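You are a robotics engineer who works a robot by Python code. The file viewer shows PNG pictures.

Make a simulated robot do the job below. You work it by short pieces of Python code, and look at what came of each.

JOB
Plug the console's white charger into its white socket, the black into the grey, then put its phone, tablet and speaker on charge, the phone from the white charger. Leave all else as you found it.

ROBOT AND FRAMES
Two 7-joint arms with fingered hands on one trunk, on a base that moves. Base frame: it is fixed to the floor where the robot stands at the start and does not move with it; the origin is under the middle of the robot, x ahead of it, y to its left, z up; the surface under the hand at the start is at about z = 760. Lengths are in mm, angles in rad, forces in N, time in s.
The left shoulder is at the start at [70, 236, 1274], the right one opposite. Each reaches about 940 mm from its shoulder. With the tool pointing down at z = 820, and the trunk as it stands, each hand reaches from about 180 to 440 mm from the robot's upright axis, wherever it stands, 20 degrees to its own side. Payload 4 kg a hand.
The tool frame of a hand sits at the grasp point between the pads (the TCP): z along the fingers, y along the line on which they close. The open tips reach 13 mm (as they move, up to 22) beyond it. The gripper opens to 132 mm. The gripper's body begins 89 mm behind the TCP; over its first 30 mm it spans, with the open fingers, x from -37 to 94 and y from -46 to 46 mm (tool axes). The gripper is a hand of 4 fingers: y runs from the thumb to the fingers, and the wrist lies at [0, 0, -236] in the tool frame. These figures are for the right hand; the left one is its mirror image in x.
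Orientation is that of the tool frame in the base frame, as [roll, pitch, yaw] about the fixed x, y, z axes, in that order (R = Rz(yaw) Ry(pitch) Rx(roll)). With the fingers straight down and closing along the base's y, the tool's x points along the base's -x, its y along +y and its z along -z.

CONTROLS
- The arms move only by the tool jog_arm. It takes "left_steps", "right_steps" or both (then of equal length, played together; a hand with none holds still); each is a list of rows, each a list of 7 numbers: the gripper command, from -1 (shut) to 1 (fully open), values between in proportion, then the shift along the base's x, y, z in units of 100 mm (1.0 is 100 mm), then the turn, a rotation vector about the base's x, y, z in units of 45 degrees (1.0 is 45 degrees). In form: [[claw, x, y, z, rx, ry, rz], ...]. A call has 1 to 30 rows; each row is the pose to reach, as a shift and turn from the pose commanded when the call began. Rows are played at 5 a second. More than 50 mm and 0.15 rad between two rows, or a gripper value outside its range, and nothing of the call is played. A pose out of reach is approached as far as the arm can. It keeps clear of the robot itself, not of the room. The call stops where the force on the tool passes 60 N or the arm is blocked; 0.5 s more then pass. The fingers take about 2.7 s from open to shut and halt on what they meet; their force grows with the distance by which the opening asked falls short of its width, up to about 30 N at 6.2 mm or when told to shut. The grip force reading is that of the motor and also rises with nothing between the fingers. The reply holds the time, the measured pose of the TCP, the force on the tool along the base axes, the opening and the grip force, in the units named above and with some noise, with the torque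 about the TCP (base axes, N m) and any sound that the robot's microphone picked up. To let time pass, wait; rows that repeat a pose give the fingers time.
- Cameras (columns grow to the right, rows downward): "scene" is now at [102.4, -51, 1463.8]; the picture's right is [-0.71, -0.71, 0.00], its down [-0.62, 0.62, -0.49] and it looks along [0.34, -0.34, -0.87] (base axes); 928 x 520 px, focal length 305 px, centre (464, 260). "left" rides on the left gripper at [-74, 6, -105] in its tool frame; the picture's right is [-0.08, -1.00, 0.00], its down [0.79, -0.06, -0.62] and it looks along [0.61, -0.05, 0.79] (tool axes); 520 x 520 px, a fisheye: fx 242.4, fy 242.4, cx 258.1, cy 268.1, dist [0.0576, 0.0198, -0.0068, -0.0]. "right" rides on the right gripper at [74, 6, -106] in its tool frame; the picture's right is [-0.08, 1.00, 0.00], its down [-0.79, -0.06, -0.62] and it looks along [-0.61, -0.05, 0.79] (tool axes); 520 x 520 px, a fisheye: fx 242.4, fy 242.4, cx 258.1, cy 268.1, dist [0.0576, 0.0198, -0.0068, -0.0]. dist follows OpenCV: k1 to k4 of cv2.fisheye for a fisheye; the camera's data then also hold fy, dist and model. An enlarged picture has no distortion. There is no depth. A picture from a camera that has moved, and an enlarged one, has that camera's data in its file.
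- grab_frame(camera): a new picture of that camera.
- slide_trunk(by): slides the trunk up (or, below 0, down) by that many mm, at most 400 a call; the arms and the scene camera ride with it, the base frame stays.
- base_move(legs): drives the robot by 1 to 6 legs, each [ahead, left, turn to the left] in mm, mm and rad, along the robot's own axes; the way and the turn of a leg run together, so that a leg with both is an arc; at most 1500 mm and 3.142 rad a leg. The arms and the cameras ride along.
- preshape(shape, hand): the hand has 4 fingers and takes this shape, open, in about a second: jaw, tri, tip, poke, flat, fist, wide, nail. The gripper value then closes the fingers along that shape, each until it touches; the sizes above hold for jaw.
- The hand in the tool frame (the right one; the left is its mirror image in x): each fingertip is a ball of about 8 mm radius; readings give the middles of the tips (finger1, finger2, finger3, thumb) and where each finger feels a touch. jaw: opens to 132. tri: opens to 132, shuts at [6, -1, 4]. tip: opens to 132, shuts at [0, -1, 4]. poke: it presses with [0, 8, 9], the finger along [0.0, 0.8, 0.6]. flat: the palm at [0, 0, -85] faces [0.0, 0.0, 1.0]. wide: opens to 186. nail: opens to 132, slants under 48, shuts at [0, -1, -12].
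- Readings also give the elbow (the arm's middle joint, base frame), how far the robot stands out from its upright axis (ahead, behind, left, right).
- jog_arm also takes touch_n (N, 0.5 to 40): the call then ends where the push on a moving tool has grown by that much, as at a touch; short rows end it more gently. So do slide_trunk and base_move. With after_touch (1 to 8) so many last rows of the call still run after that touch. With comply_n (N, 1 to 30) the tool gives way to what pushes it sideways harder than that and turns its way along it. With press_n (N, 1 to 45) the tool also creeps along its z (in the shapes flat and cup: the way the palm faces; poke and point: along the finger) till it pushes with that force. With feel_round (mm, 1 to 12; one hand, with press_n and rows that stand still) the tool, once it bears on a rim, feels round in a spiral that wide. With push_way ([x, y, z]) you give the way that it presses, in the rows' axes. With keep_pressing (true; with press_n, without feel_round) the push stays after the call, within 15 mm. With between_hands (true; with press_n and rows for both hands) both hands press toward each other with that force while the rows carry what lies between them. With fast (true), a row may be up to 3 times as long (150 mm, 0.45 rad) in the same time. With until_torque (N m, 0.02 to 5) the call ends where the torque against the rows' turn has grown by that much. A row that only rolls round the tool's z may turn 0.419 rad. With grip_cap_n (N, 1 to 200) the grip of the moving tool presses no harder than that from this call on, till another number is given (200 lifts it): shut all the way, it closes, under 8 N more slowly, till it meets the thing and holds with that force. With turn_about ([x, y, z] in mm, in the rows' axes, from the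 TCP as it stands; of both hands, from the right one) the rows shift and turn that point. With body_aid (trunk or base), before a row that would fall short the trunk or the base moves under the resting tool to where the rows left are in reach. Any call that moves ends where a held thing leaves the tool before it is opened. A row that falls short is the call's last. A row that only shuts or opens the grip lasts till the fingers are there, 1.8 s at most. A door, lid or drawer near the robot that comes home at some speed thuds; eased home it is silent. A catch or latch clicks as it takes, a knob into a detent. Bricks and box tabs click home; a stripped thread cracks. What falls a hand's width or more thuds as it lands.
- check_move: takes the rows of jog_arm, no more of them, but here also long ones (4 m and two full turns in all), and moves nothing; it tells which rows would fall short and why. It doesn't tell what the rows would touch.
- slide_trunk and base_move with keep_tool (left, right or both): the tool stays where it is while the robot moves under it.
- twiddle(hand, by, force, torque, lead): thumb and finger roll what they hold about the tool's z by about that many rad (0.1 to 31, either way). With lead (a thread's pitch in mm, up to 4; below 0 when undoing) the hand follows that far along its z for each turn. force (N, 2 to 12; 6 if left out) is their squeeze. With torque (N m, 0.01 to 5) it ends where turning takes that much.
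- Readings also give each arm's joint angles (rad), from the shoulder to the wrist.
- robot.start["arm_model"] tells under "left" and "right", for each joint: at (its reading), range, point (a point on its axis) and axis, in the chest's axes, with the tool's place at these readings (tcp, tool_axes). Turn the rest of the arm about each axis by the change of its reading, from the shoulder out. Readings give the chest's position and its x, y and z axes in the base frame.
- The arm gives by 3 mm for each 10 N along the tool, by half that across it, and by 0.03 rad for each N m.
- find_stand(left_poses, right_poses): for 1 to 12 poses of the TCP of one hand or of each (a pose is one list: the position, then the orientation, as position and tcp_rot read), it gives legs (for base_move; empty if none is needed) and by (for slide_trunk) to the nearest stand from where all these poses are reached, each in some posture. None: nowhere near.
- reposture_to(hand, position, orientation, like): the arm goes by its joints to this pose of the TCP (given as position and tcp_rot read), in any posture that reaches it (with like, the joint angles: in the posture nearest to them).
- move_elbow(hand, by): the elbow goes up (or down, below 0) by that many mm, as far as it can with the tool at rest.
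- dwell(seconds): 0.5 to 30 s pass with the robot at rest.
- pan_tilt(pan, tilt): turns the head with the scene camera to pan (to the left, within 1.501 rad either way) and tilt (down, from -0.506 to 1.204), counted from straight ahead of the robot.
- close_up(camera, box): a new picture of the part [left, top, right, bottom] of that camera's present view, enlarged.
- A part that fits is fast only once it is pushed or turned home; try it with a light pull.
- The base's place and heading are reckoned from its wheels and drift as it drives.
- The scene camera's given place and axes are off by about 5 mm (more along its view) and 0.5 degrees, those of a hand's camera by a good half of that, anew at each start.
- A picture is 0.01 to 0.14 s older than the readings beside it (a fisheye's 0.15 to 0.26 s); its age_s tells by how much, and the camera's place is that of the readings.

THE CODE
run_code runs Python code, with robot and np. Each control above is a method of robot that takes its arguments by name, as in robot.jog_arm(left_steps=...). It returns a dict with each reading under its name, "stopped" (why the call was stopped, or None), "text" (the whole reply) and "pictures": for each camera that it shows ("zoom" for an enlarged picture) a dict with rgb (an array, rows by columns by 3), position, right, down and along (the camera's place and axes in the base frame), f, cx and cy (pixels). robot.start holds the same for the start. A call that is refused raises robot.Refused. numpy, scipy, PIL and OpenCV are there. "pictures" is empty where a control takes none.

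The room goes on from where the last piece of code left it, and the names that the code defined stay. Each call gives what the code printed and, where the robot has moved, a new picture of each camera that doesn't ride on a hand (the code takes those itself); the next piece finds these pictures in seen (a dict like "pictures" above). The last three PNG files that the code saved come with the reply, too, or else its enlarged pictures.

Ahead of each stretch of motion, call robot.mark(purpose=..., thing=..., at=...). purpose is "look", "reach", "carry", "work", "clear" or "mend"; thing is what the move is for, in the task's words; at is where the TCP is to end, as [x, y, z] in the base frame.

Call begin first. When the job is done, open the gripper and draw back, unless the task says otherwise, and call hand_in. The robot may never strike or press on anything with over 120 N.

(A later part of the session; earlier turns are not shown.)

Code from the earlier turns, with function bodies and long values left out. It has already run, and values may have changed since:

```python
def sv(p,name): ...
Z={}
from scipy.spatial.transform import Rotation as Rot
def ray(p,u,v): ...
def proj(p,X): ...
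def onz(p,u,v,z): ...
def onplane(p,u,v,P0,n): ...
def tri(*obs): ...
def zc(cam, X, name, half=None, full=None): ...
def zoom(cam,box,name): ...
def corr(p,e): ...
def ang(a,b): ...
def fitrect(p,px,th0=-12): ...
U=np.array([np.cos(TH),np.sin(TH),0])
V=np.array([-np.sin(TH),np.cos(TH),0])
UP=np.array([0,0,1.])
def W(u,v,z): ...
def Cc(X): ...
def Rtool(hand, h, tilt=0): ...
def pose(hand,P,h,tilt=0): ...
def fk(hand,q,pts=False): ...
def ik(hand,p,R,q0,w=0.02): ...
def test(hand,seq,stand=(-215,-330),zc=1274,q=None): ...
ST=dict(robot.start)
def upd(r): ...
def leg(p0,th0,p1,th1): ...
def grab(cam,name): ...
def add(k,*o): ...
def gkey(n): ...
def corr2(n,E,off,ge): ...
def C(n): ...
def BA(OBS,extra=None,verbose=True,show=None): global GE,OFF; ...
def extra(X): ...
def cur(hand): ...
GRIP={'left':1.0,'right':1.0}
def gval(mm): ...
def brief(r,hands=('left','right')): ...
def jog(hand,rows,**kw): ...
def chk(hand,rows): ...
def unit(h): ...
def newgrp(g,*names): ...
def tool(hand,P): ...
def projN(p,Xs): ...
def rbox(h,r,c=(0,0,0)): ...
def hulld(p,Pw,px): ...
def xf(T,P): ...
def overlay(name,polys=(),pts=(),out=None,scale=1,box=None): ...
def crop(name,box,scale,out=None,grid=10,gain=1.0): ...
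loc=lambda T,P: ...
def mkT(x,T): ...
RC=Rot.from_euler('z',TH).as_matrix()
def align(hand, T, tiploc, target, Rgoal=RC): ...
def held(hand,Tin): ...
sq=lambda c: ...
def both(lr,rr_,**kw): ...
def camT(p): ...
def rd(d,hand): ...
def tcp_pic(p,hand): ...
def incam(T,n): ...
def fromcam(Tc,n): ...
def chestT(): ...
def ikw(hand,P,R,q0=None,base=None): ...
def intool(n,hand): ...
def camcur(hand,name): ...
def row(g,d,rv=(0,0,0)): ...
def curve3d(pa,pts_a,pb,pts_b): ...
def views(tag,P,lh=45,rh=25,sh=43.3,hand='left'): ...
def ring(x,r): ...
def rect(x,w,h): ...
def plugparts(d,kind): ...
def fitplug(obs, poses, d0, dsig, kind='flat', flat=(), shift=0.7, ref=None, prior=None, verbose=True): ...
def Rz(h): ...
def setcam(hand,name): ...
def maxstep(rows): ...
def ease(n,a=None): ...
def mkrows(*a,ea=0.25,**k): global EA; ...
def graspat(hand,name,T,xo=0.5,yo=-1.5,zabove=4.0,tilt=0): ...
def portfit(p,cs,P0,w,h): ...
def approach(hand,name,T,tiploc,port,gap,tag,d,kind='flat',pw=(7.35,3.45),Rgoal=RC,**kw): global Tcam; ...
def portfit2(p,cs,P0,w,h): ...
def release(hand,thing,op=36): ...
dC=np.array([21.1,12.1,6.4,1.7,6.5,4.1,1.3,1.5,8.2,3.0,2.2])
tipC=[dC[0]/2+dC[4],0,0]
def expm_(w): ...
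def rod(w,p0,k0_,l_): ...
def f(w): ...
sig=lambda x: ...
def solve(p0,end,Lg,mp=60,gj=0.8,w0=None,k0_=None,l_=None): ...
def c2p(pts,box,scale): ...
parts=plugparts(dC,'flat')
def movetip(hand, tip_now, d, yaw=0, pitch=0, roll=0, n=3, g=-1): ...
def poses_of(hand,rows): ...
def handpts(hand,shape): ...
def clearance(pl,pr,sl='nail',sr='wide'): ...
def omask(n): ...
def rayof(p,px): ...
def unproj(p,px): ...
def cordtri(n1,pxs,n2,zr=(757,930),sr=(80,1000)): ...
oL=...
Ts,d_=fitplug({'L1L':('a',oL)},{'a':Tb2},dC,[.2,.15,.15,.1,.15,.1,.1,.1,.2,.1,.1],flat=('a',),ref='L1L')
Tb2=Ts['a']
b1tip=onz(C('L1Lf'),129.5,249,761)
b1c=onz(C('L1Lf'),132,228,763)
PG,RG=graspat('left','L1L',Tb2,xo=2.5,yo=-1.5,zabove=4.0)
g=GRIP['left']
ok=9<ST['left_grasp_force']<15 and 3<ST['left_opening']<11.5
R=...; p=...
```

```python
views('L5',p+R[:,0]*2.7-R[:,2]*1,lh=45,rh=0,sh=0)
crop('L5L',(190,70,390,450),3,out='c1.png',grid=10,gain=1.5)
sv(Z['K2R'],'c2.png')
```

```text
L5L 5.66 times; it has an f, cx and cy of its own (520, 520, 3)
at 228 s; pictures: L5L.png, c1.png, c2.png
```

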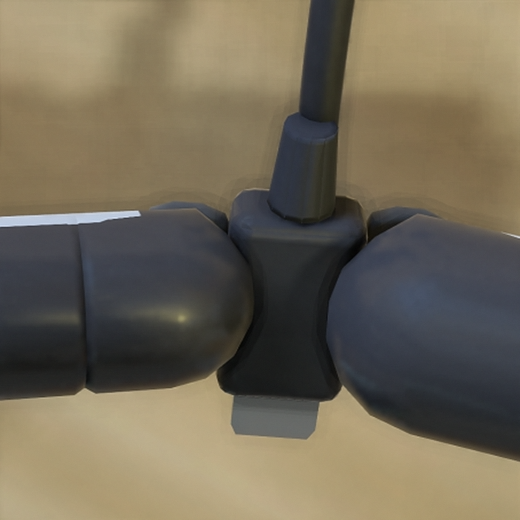

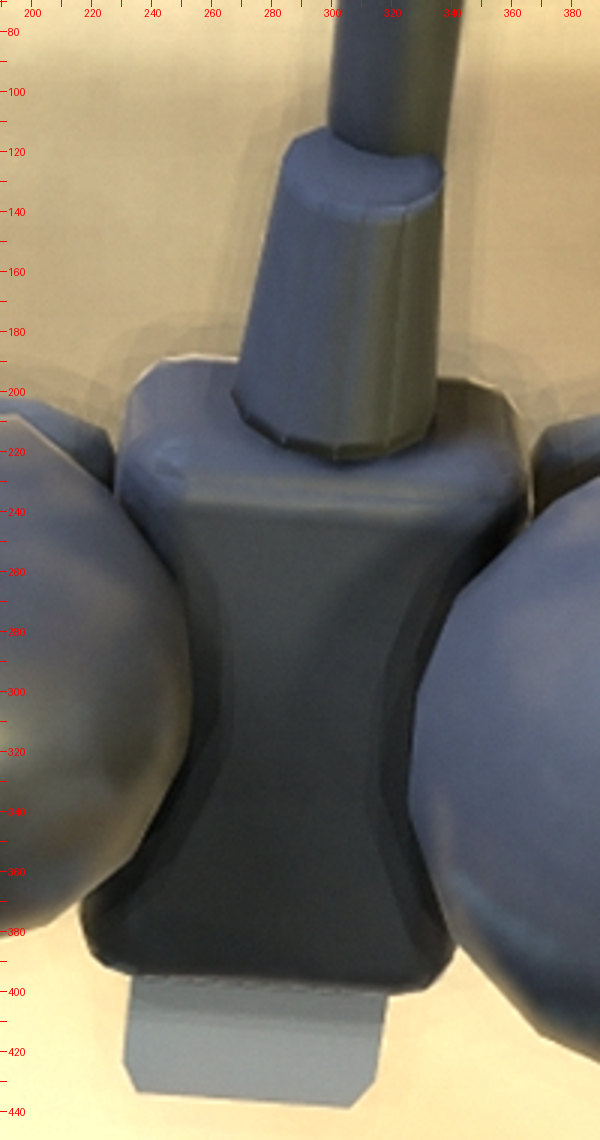

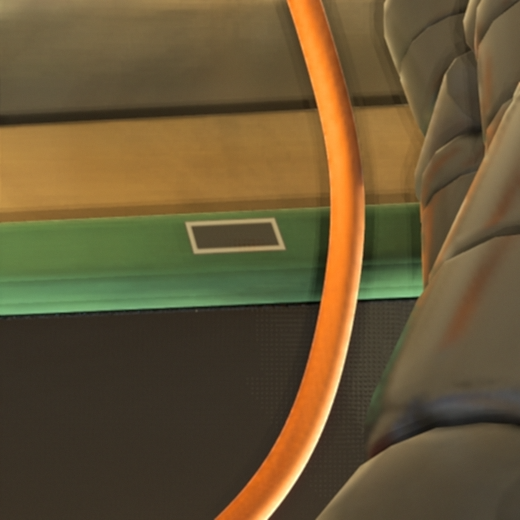

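```python
bL=(190,70)
oL={'B':c2p([(215,358),(165,360),(130,390),(116,460),(450,379),(500,395),(527,450),(531,500),(80,910),(95,958),(130,974),(270,984),(410,993),(442,978)],bL,3),
    'M':c2p([(130,1000),(123,1060),(136,1091),(240,1100),(350,1108),(375,1080),(385,1015)],bL,3),
    'S':c2p([(283,160),(258,280),(234,385),(443,190),(438,290),(435,390),(300,135)],bL,3)}
pp,RR=tcp_pic(Z['L5L'],'left')
T0=(pp+RR@[2,-2,-0.4],RR@np.diag([1,-1,-1]))
Ts,d_=fitplug({'L5L':('a',oL)},{'a':T0},dC,[.01]*11,ref='L5L',prior=lambda Ts:[((RR.T@(Ts['a'][0]-pp))[2]+0.6)/0.6])
Tk=Ts['a']; print('in tool',RR.T@(Tk[0]-pp),Rot.from_matrix(np.diag([1,-1,-1])@RR.T@Tk[1]).as_euler('xyz',degrees=True))
overlay('L5L',[xf(Tk,parts[k]) for k in parts],scale=2,out='o1.png')
TP=W(276.7,-326.8,791.7)
cs={(-1,-1):(185.5,222),(1,-1):(275,217.5),(1,1):(285.5,249),(-1,1):(192,254)}
TP2=portfit2(C('K2R'),cs,TP,5.4,2.5)
setcam('left','L5L'); Tcam=incam(Tk,'L5L')
Rg=Rot.from_euler('z',-3.3,degrees=True).as_matrix()@RC
P,R=align('left',Tk,tipC,W(276.7,-326.8,792.6)-U*11,Rg)
print(Cc(P),Rot.from_matrix(RC.T@R).as_euler('xyz',degrees=True))
rows=mkrows('left',P,R,via=[W(150,-308,790),W(215,-305,793)],n=26,rspan=(0,0.9),dyaw=146,ea=0.2)
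print(maxstep(rows)); print(clearance(poses_of('left',rows),[cur('right')]*len(rows))); chk('left',rows)
```

```text
dims [21.1 12.1  6.4  1.7  6.5  4.1  1.3  1.5  8.2  3.   2.2]
shifts {('left', 'gL5'): [-0.0, 0.0, 0.0]}
{'L5LB': [-0.1, -0.5, 1.2, 1.9, -0.6, -1.1, 0.7, 0.9, 0.4, -0.4, -0.9, -1.1, -0.7, 0.0], 'L5LM': [-0.3, 0.8, 1.5, -0.4, 1.4, 0.7, 0.7], 'L5LS': [1.0, 0.2, 0.1, 1.1, 0.5, 0.5, 0.0]}
a [ 101.1 -324.7  782.5] rpy [   0.5   -1.9 -149.5] tip [  86.4 -333.3  783.1] sd [0.4 0.2 0.5] [1.  0.8 0.1]
in tool [ 5.3 -2.1 -2.2] [ 0.2 -2.1 -0.3]
port [ 276.3 -327.8  791.6] [-1.1 -0.2 -0.7 -0.1  0.3  0.4  1.4 -0.2 -0.3 -0.3 -0.1]
[ 243.2 -327.6  790.6] [179.8   2.1  -3. ]
(np.float64(7.6931310475892465), 0.13630291588517843)
[ 77.  75.  73.  71.  70.  72.  77.  84.  91.  96.  99. 101. 102.  88.  71.  53.  33.  14.  -1.  -1.  -1.  -6. -10. -12. -13. -14.]
every row is in reach
left fingertips at the last pose, as now bent (base frame): [[466.0, -546.0, 789.0], [508.0, -478.0, 800.0], [510.0, -559.0, 789.0], [514.0, -456.0, 801.0]]
at 228 s; pictures: scene, o1.png
```

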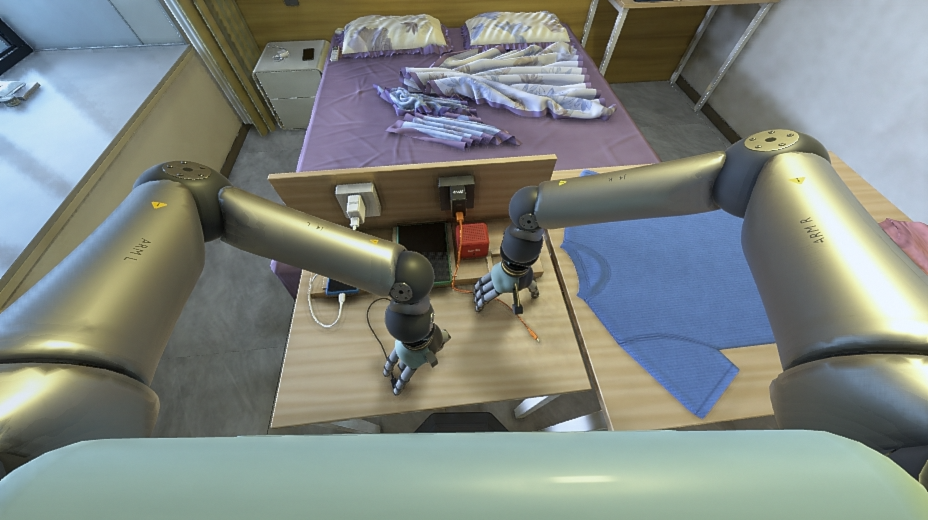

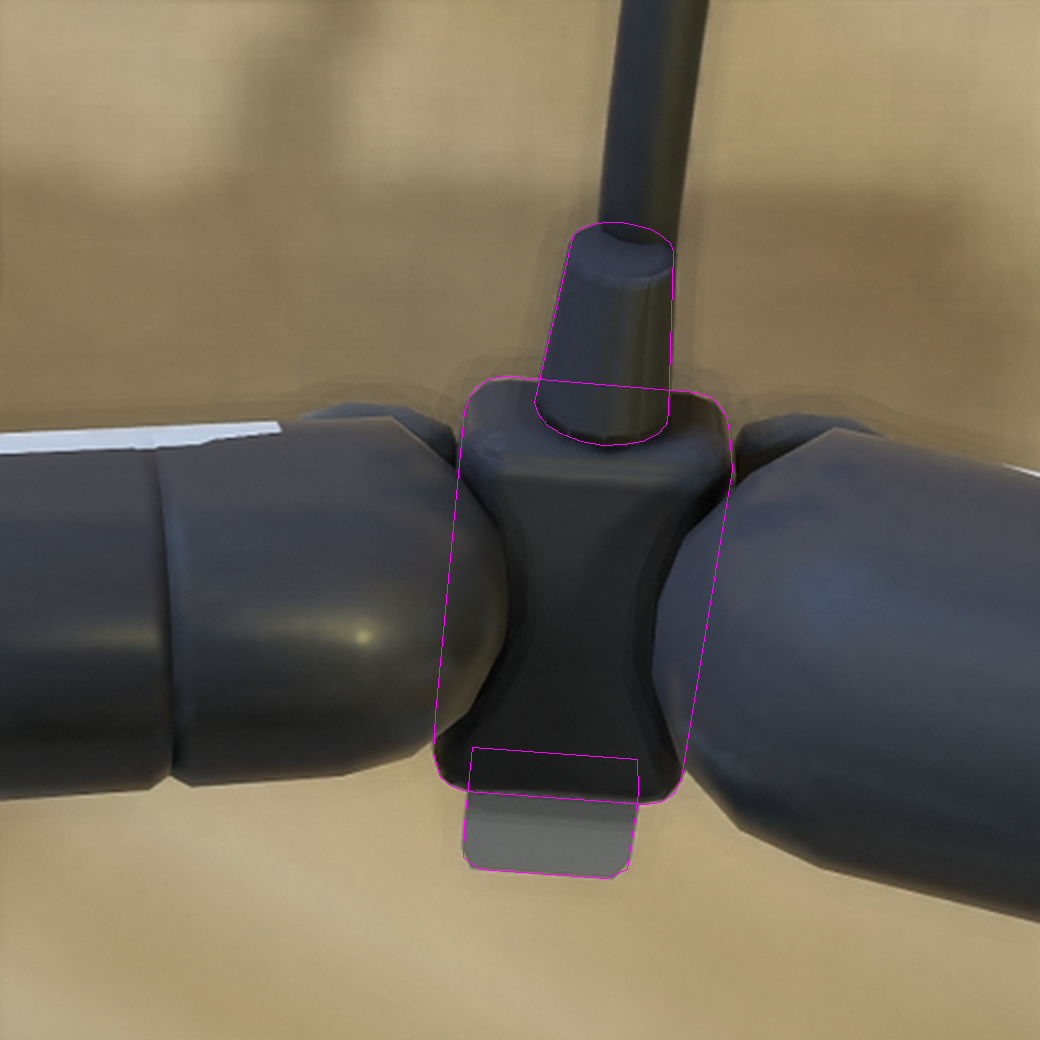

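```python
P[2]=791.6
rows=mkrows('left',P,R,via=[W(150,-300,790),W(226,-294,792),W(241,-305,791.8)],n=28,rspan=(0,0.8),dyaw=146,ea=0.2)
print(maxstep(rows)); t=robot.check_move(left_steps=rows)['text']; print(t)
if t.startswith('every') and maxstep(rows)[1]<0.15:
    r=jog('left',rows)
    views('L6',TP-U*12,lh=45,rh=25,sh=43.3)
    T2=fromcam(Tcam,'L6L'); print('tip',Cc(xf(T2,tipC)),Rot.from_matrix(RC.T@T2[1]).as_euler('xyz',degrees=True))
    overlay('L6L',[xf(T2,parts[k]) for k in parts]+[[TP+V*a*5.4+UP*b*2.5 for a in(1,-1) for b in(1,-1)]],scale=2,out='o1.png')
```

```text
(np.float64(8.313527581446614), 0.14238786570048415)
every row is in reach
left fingertips at the last pose, as now bent (base frame): [[466.0, -546.0, 790.0], [508.0, -478.0, 801.0], [510.0, -559.0, 790.0], [514.0, -456.0, 802.0]]
t 233.6 stopped: None
left pos [ 511.3 -470.3  790.6] uvz [ 246.3 -324.6  790.6] rot [3.137, 0.029, -0.258] F(uvz) [-0.4  0.4  0.5] T [-0.02, -0.01, 0.0] open 4.4 gf 12.0 
  q [1.346, 0.41, -1.805, 1.702, -1.274, -0.22, 1.326] tips [[-22.9, 77.1, 3.4], [0.0, 8.9, -10.6], [22.9, 77.5, 3.7], [-0.5, -15.1, -12.0]]
  base [51.1, -415.1, -0.31] chest [55.4, -416.1, 1273.5]
   left_touch : [None, [-1.6, 2.9, -5.0], None, [-0.5, -8.8, -3.4]]
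   left joints allow a turn about the tool's z of : [4.538, -1.745]
L6L 5.59 times; it has an f, cx and cy of its own (520, 520, 3)
L6R 4.27 times; it has an f, cx and cy of its own (520, 520, 3)
L6S 5.99 times; it has an f, cx and cy of its own (520, 928, 3)
tip [ 265.  -324.7  793.3] [-0.1 -0.3 -3.4]
at 234 s; pictures: scene, L6R.png, L6S.png, o1.png
```

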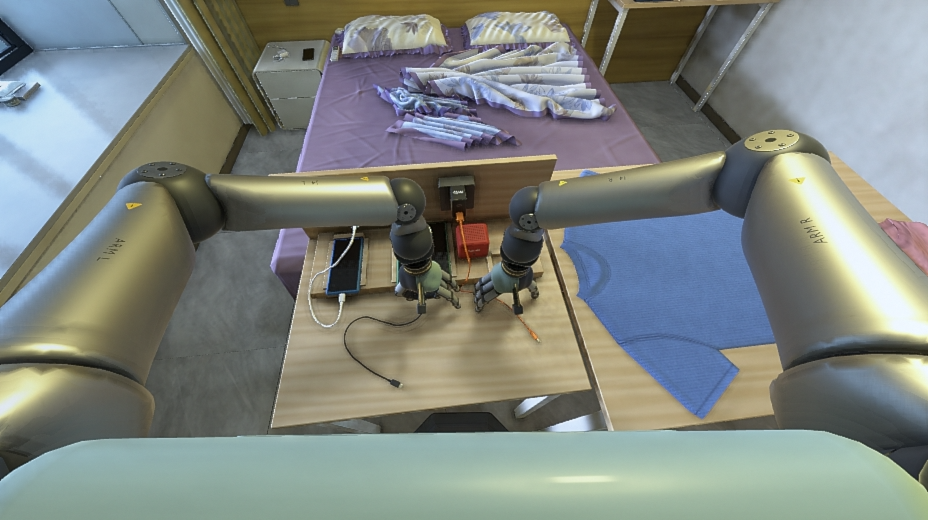

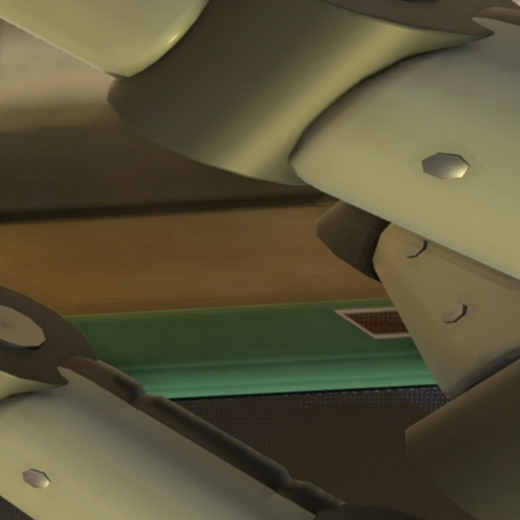

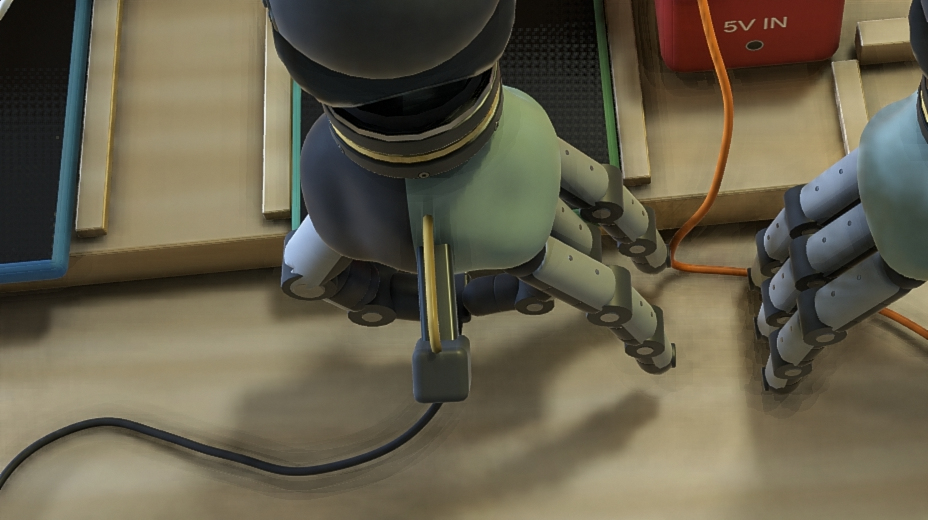

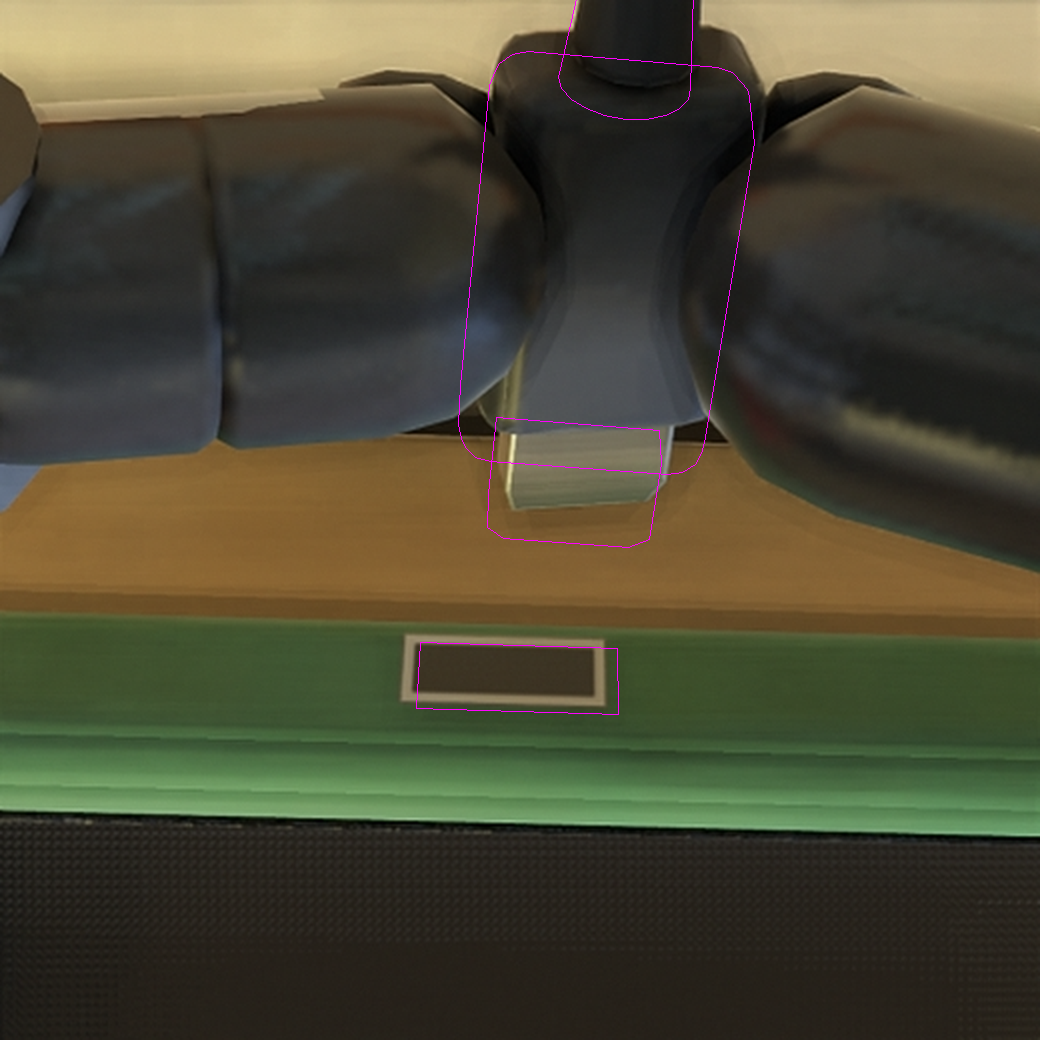

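```python
p,R=cur('left')
views('L7',p+R[:,0]*2-R[:,1]*2,lh=43,rh=0,sh=0)
crop('L7L',(160,60,370,450),3,out='c1.png',grid=10,gain=2.2)
zoom('right',[380,200,520,340],'L7R2')
```

```text
L7L 5.93 times; it has an f, cx and cy of its own (520, 520, 3)
L7R2 1.94 times; it has an f, cx and cy of its own (520, 520, 3)
at 234 s; pictures: L7L.png, c1.png, L7R2.png
```

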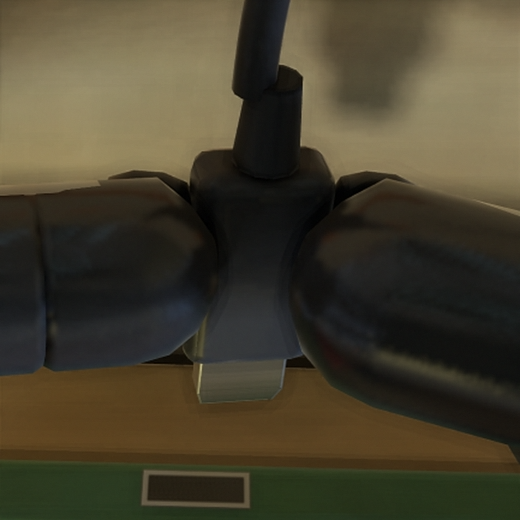

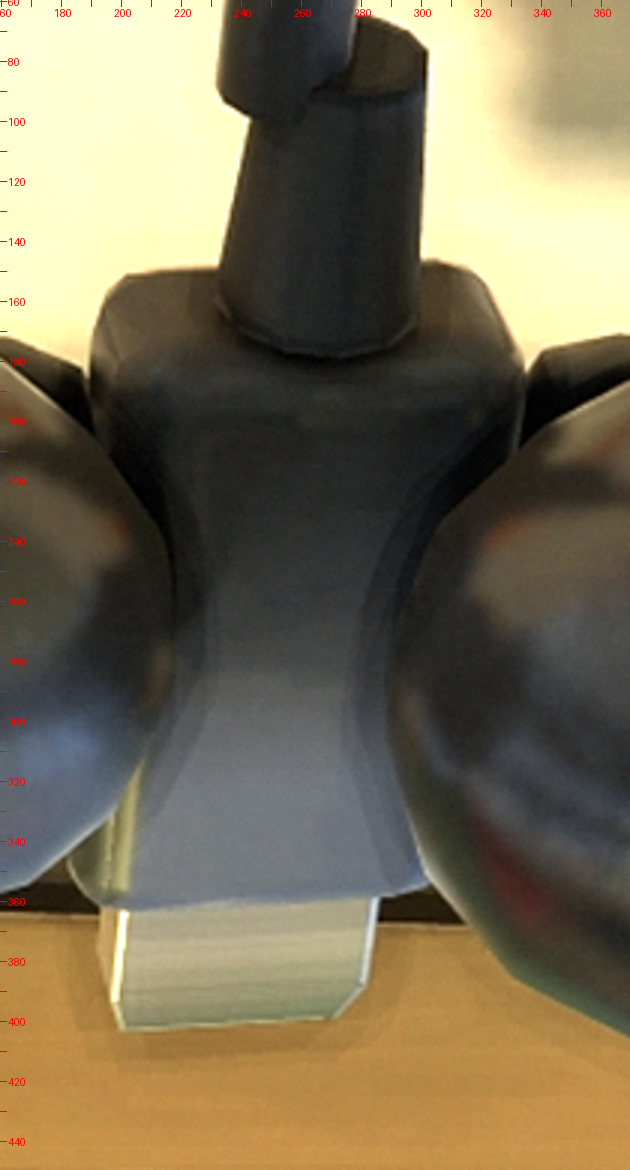

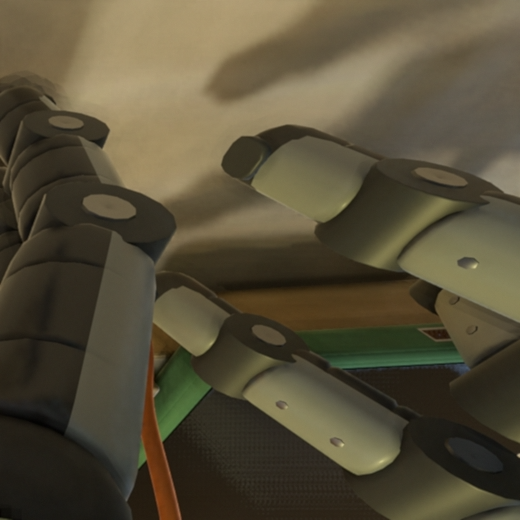

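```python
r=upd(robot.dwell(seconds=0.5)); brief(r,('left',))
p,R=cur('left')
views('L8',p+R[:,0]*8-R[:,1]*2,lh=43,rh=0,sh=0)
crop('L8L',(150,10,370,470),3,out='c1.png',grid=10,gain=2.0)
```

```text
t 234.1 stopped: None
left pos [ 511.3 -470.3  790.5] uvz [ 246.3 -324.6  790.5] rot [3.137, 0.029, -0.259] F(uvz) [ 0.1 -0.2  0.7] T [-0.07, -0.04, -0.02] open 4.4 gf 12.6 
  q [1.346, 0.412, -1.805, 1.702, -1.274, -0.22, 1.326] tips [[-22.9, 77.1, 3.4], [0.0, 8.9, -10.6], [22.9, 77.5, 3.7], [-0.5, -15.1, -12.0]]
  base [51.1, -415.1, -0.31] chest [55.5, -416.1, 1273.5]
   left_mean force : [0.33, 0.61, 0.26]
   left_touch : [None, [-0.7, 3.7, -5.8], None, [-1.4, -9.2, -3.7]]
   right_mean force : [-0.52, -0.4, 1.01]
L8L 5.91 times; it has an f, cx and cy of its own (520, 520, 3)
at 234 s; pictures: scene, L8L.png, c1.png
```

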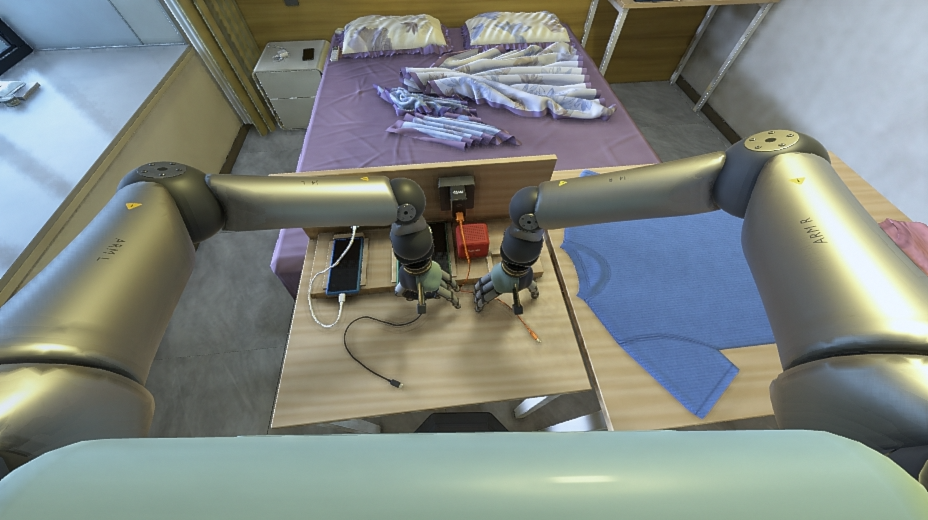

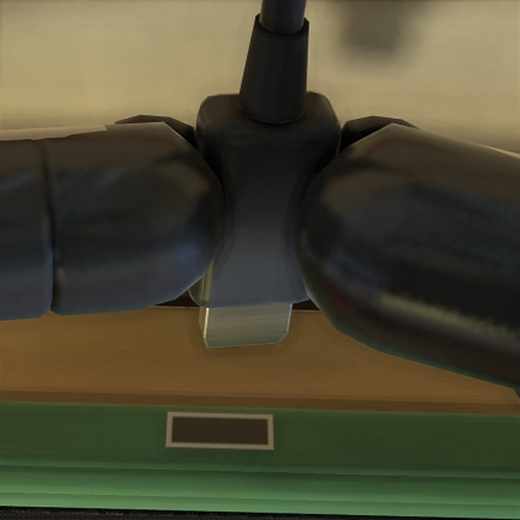

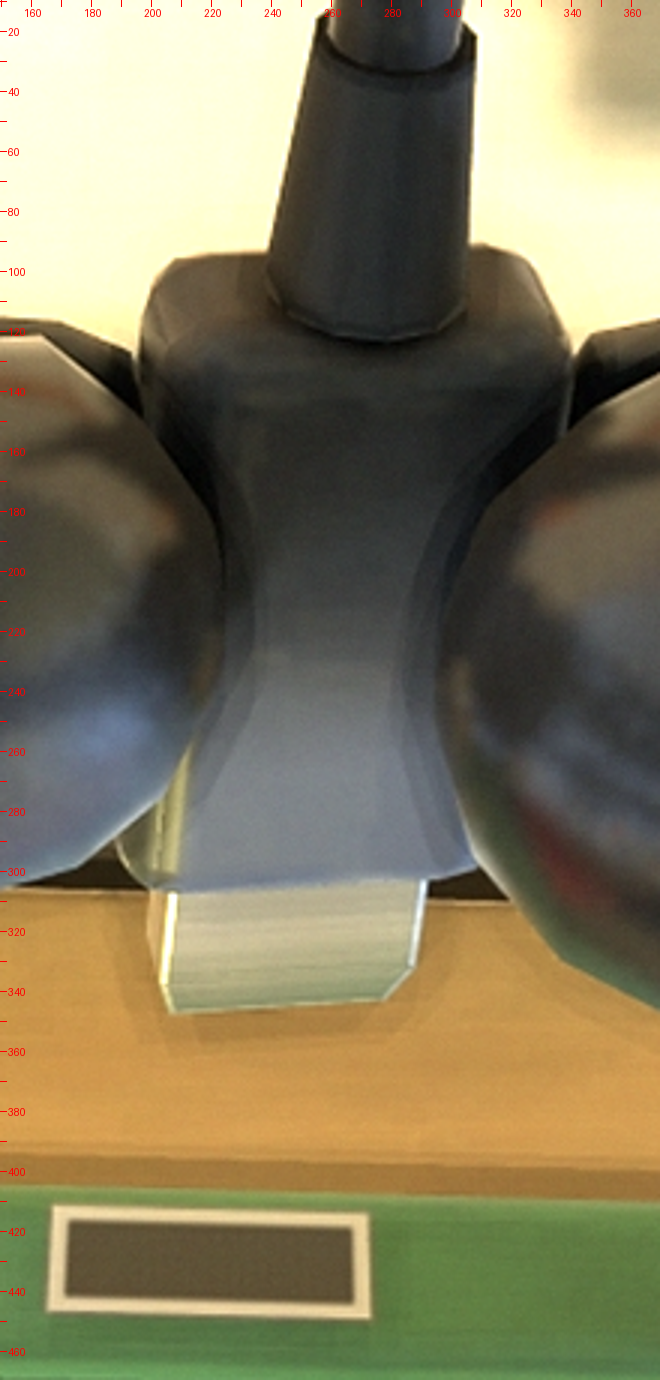

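```python
bL=(150,10)
oL={'B':c2p([(240,254),(178,259),(150,290),(139,350),(140,385),(490,244),(525,262),(555,312),(572,360),(568,425),(117,845),(135,880),(165,893),(290,886),(420,879),(465,871)],bL,3),
    'M':c2p([(147,900),(148,935),(160,990),(171,1014),(280,1007),(385,1000),(417,968),(427,895)],bL,3),
    'S':c2p([(316,25),(292,150),(268,275),(477,40),(473,150),(468,280)],bL,3)}
pp,RR=tcp_pic(Z['L8L'],'left')
T0=(pp+RR@[3.5,-2,-0.6],RR@np.diag([1,-1,-1]))
Ts,d_=fitplug({'L8L':('a',oL)},{'a':T0},dC,[.01]*11,ref='L8L',prior=lambda Ts:[((RR.T@(Ts['a'][0]-pp))[2]+0.6)/1.0])
Tk=Ts['a']; print('in tool',RR.T@(Tk[0]-pp),Rot.from_matrix(np.diag([1,-1,-1])@RR.T@Tk[1]).as_euler('xyz',degrees=True))
q=c2p([(51,1205),(369,1213),(372,1320),(46,1311)],bL,3)
cs={(-1,-1):q[0],(1,-1):q[1],(1,1):q[2],(-1,1):q[3]}
TP2=portfit2(C('L8L'),cs,TP,5.4,2.5)
overlay('L8L',[xf(Tk,parts[k]) for k in parts]+[[TP2+V*a*5.4+UP*b*2.5 for a in(1,-1) for b in(1,-1)]],scale=2,out='o1.png')
```

```text
dims [21.1 12.1  6.4  1.7  6.5  4.1  1.3  1.5  8.2  3.   2.2]
shifts {('left', 'gL8'): [-0.0, -0.0, -0.0]}
{'L8LB': [-0.7, 0.1, 0.3, 1.1, -0.3, -0.2, -0.8, -1.4, -0.1, 1.5, 0.3, -0.2, -1.2, -1.4, -0.7, -1.0], 'L8LM': [1.7, 0.1, -0.2, 1.8, -0.1, 1.7, 1.4, 1.1], 'L8LS': [0.8, -0.6, -1.7, 0.6, -0.0, -0.4]}
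a [ 247.7 -323.   790.8] rpy [-12.4   0.3  -3.2] tip [ 264.7 -324.   790.7] sd [0.3 0.1 0.5] [1.2 0.6 0.2]
in tool [ 5.  -2.7  0.1] [-12.1  -1.5  -0.1]
port [ 274.8 -325.8  792.6] [ 0.4 -0.2 -0.1  0.3 -0.3  0.1 -0.  -0.2 -0.6  0.6  0.3]
at 234 s; pictures: o1.png
```

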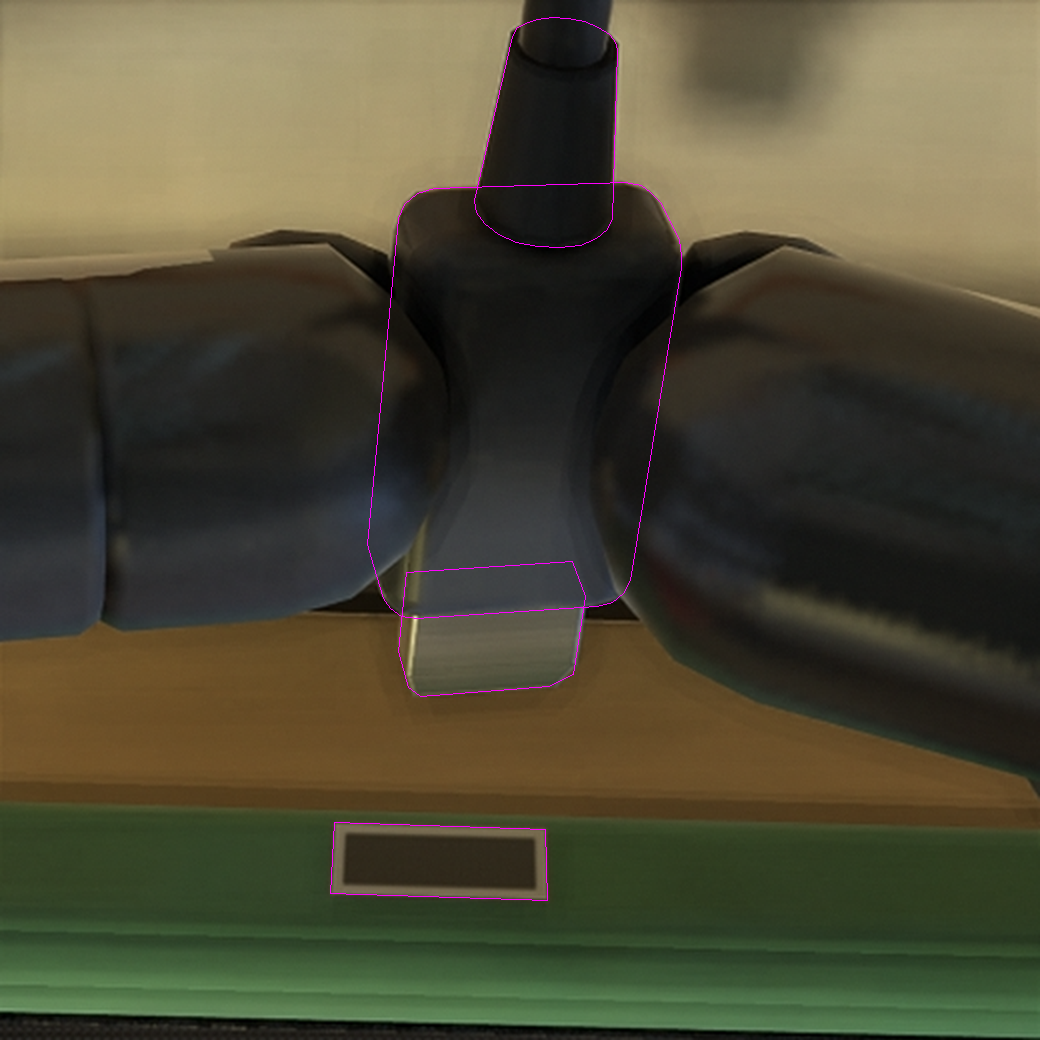

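```python
setcam('left','L8L'); Tcam=incam(Tk,'L8L'); tip=xf(Tk,tipC)
d=TP2-U*3.3+UP*0.3-tip; print(d@U,d@V,d@UP)
robot.mark(purpose='work',thing="black cable's plug into the tablet",at=list(map(float,TP2-U*15.5)))
rows=movetip('left',tip,d,yaw=-0.3,roll=11,n=6); rows+=[rows[-1]]
r=jog('left',rows)
views('L9',TP-U*8,lh=43,rh=0,sh=43.3)
T2=fromcam(Tcam,'L9L'); print('tip',Cc(xf(T2,tipC)),Rot.from_matrix(RC.T@T2[1]).as_euler('xyz',degrees=True))
overlay('L9L',[xf(T2,parts[k]) for k in parts]+[[TP2+V*a*5.4+UP*b*2.5 for a in(1,-1) for b in(1,-1)]],scale=2,out='o1.png')
```

```text
6.86504823047044 -1.7724565075958834 2.1489605783795014
t 235.9 stopped: None
left pos [ 515.4 -474.9  793.1] uvz [ 251.3 -328.2  793.1] rot [-2.957, 0.043, -0.255] F(uvz) [-0.  -0.3  1.4] T [-0.06, 0.02, 0.01] open 4.3 gf 11.8 
  q [1.487, 0.18, -2.025, 1.574, -1.293, -0.07, 1.459] tips [[-22.9, 77.1, 3.4], [0.0, 8.9, -10.6], [22.9, 77.5, 3.7], [-0.5, -15.1, -12.0]]
  base [51.1, -415.1, -0.31] chest [54.4, -416.0, 1274.7]
   left_touch : [None, [-1.3, 2.8, -4.8], None, [-2.0, -8.9, -3.9]]
   left joints allow a turn about the tool's z of : [4.712, -1.571]
L9L 5.89 times; it has an f, cx and cy of its own (520, 520, 3)
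L9S 5.99 times; it has an f, cx and cy of its own (520, 928, 3)
tip [ 272.  -326.1  792.7] [-1.3  1.  -3.1]
at 236 s; pictures: scene, L9L.png, L9S.png, o1.png
```

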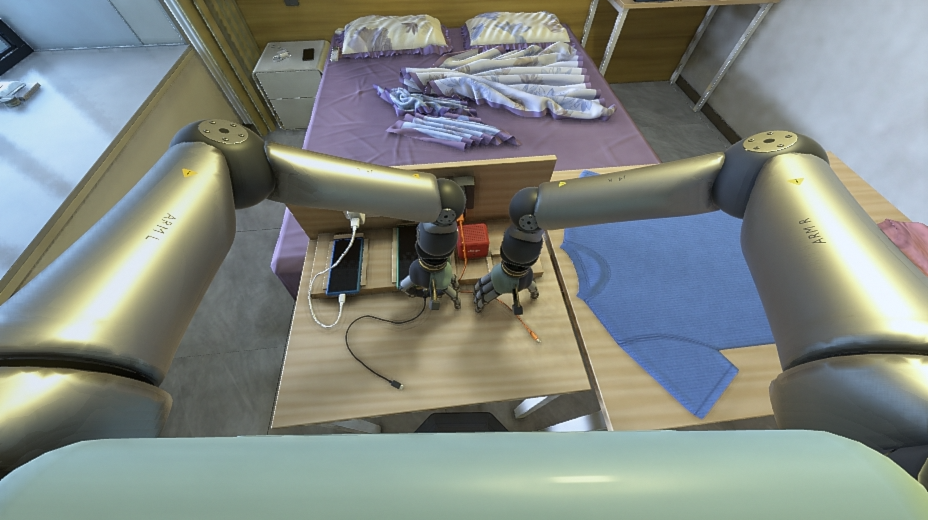

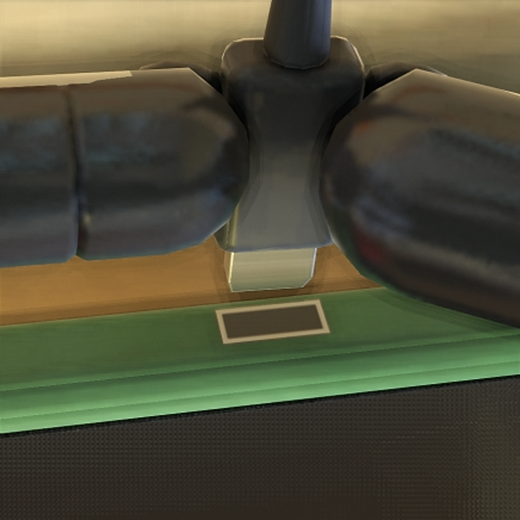

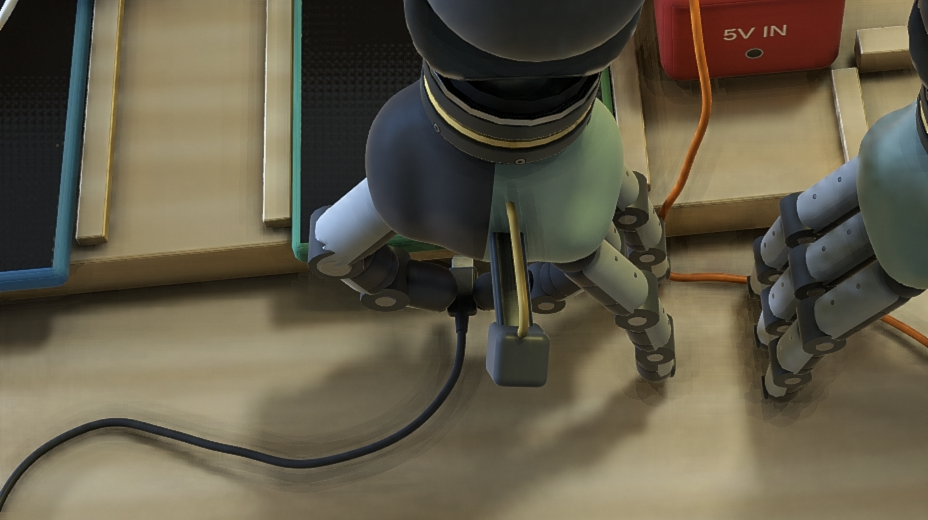

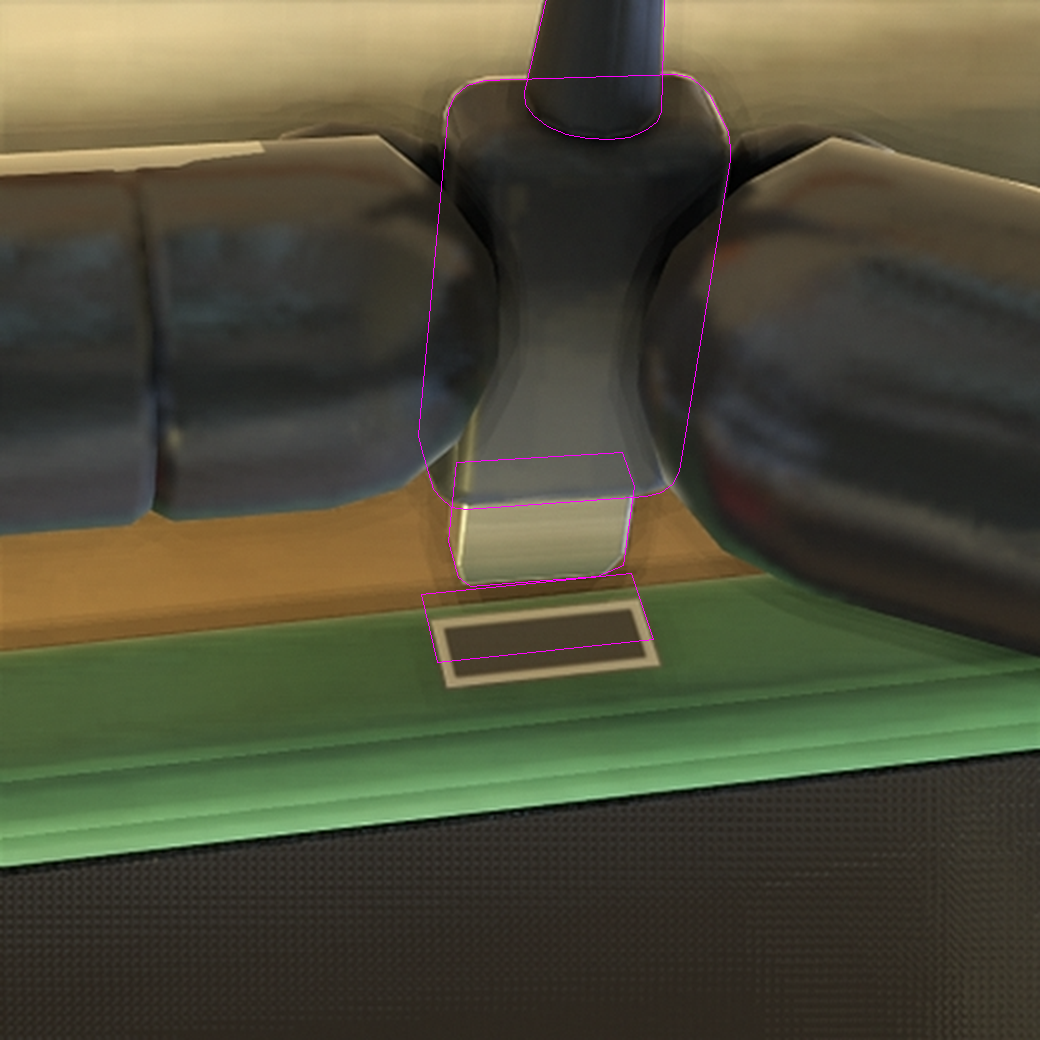

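```python
q=c2p([(430,620),(641,598),(661,665),(447,689)],(0,0),2)
cs={(-1,-1):q[0],(1,-1):q[1],(1,1):q[2],(-1,1):q[3]}
TP3=portfit2(C('L9L'),cs,TP2+U*1.5,5.4,2.5)
tip=xf(T2,tipC); d=TP3-tip; print(d@U,d@V,d@UP)
dd=V*np.clip(d@V,-1,1)+UP*np.clip((d@UP)+0.2,-1,1.2)
r=jog('left',[row(-1,dd)]*5,press_n=2.5,push_way=list(map(float,U)))
views('L10',TP-U*8,lh=43,rh=0,sh=0)
T2=fromcam(Tcam,'L10L'); print('tip',Cc(xf(T2,tipC)),Rot.from_matrix(RC.T@T2[1]).as_euler('xyz',degrees=True))
overlay('L10L',[xf(T2,parts[k]) for k in parts],scale=2,out='o1.png')
```

```text
port [ 276.1 -325.4  793.2] [ 0.1 -0.1 -0.7  0.2  0.6  0.2  0.  -0.3 -0.1  0.2  0.2]
4.0314930201286865 0.7026025756090658 0.5028799002897131
t 237.2 stopped: None
left pos [ 517.9 -474.5  791.8] uvz [ 253.6 -327.3  791.8] rot [-2.954, 0.043, -0.26] F(uvz) [-1.1 -0.2 -0.4] T [-0.02, 0.04, -0.07] open 4.3 gf 12.4 
  q [1.491, 0.18, -2.025, 1.566, -1.293, -0.063, 1.443] tips [[-22.9, 77.1, 3.4], [0.0, 8.9, -10.6], [22.9, 77.5, 3.7], [-0.5, -15.1, -12.0]]
  base [51.0, -415.1, -0.31] chest [54.3, -416.3, 1274.7]
   left_mean force : [-0.65, -0.34, 0.19]
   left_touch : [None, [-1.4, 2.4, -4.4], [26.5, 62.8, -22.7], [-0.3, -9.1, -4.6]]
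   right_mean force : [-0.17, 0.09, 0.31]
   left joints allow a turn about the tool's z of : [4.712, -1.571]
L10L 5.91 times; it has an f, cx and cy of its own (520, 520, 3)
tip [ 275.7 -325.   792.9] [-1.1  1.1 -3.4]
at 237 s; pictures: scene, L10L.png, o1.png
```

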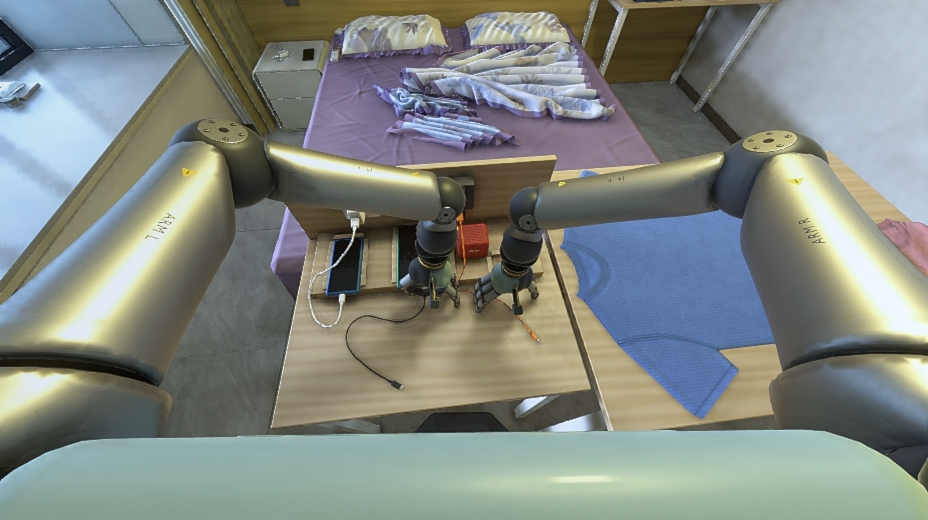

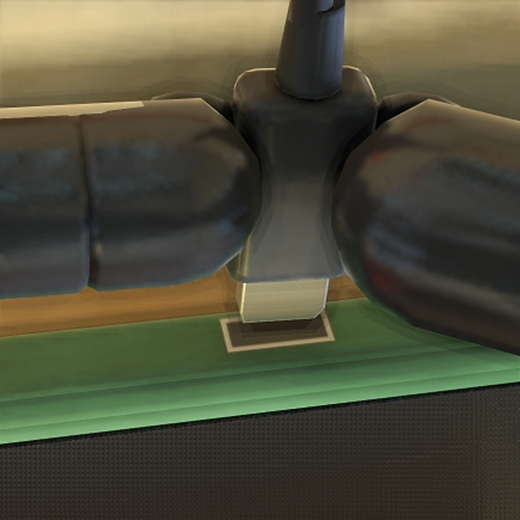

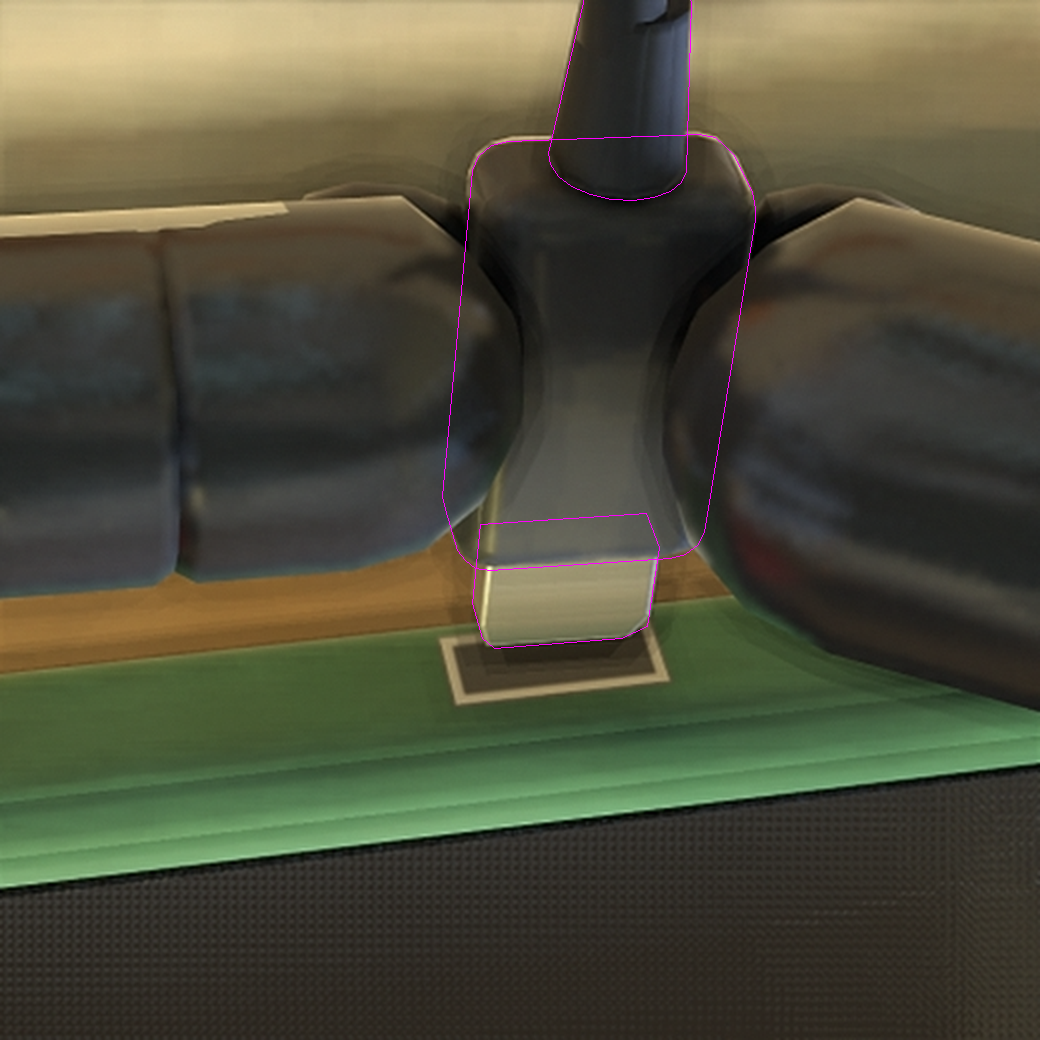

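```python
r=jog('left',[row(-1,-V*0.6+UP*0.3)]*4,press_n=5,push_way=list(map(float,U)))
views('L11',TP-U*8,lh=43,rh=0,sh=0)
T2=fromcam(Tcam,'L11L'); print('tip',Cc(xf(T2,tipC)),Rot.from_matrix(RC.T@T2[1]).as_euler('xyz',degrees=True))
overlay('L11L',[xf(T2,parts[k]) for k in parts],scale=2,out='o1.png')
```

```text
t 238.3 stopped: None
left pos [ 522.  -475.6  793.8] uvz [ 257.9 -327.6  793.8] rot [-2.954, 0.044, -0.259] F(uvz) [-3.8 -0.5  0. ] T [-0.05, 0.0, -0.07] open 4.3 gf 12.1 
  q [1.489, 0.176, -2.025, 1.548, -1.293, -0.058, 1.429] tips [[-22.9, 77.1, 3.4], [-0.2, 7.8, -11.6], [23.0, 79.2, 3.3], [-0.5, -15.1, -12.0]]
  base [51.0, -415.1, -0.31] chest [53.9, -416.3, 1274.7]
   left_mean force : [-1.91, -0.67, 0.3]
   left_touch : [None, [0.1, 3.2, -4.6], [23.2, 62.4, -22.4], [-1.6, -8.5, -2.4]]
   right_mean force : [-0.17, 0.25, 0.38]
   left joints allow a turn about the tool's z of : [4.712, -1.571]
L11L 5.93 times; it has an f, cx and cy of its own (520, 520, 3)
tip [ 279.5 -326.   794.4] [-1.2  1.3 -3.4]
at 238 s; pictures: scene, L11L.png, o1.png
```

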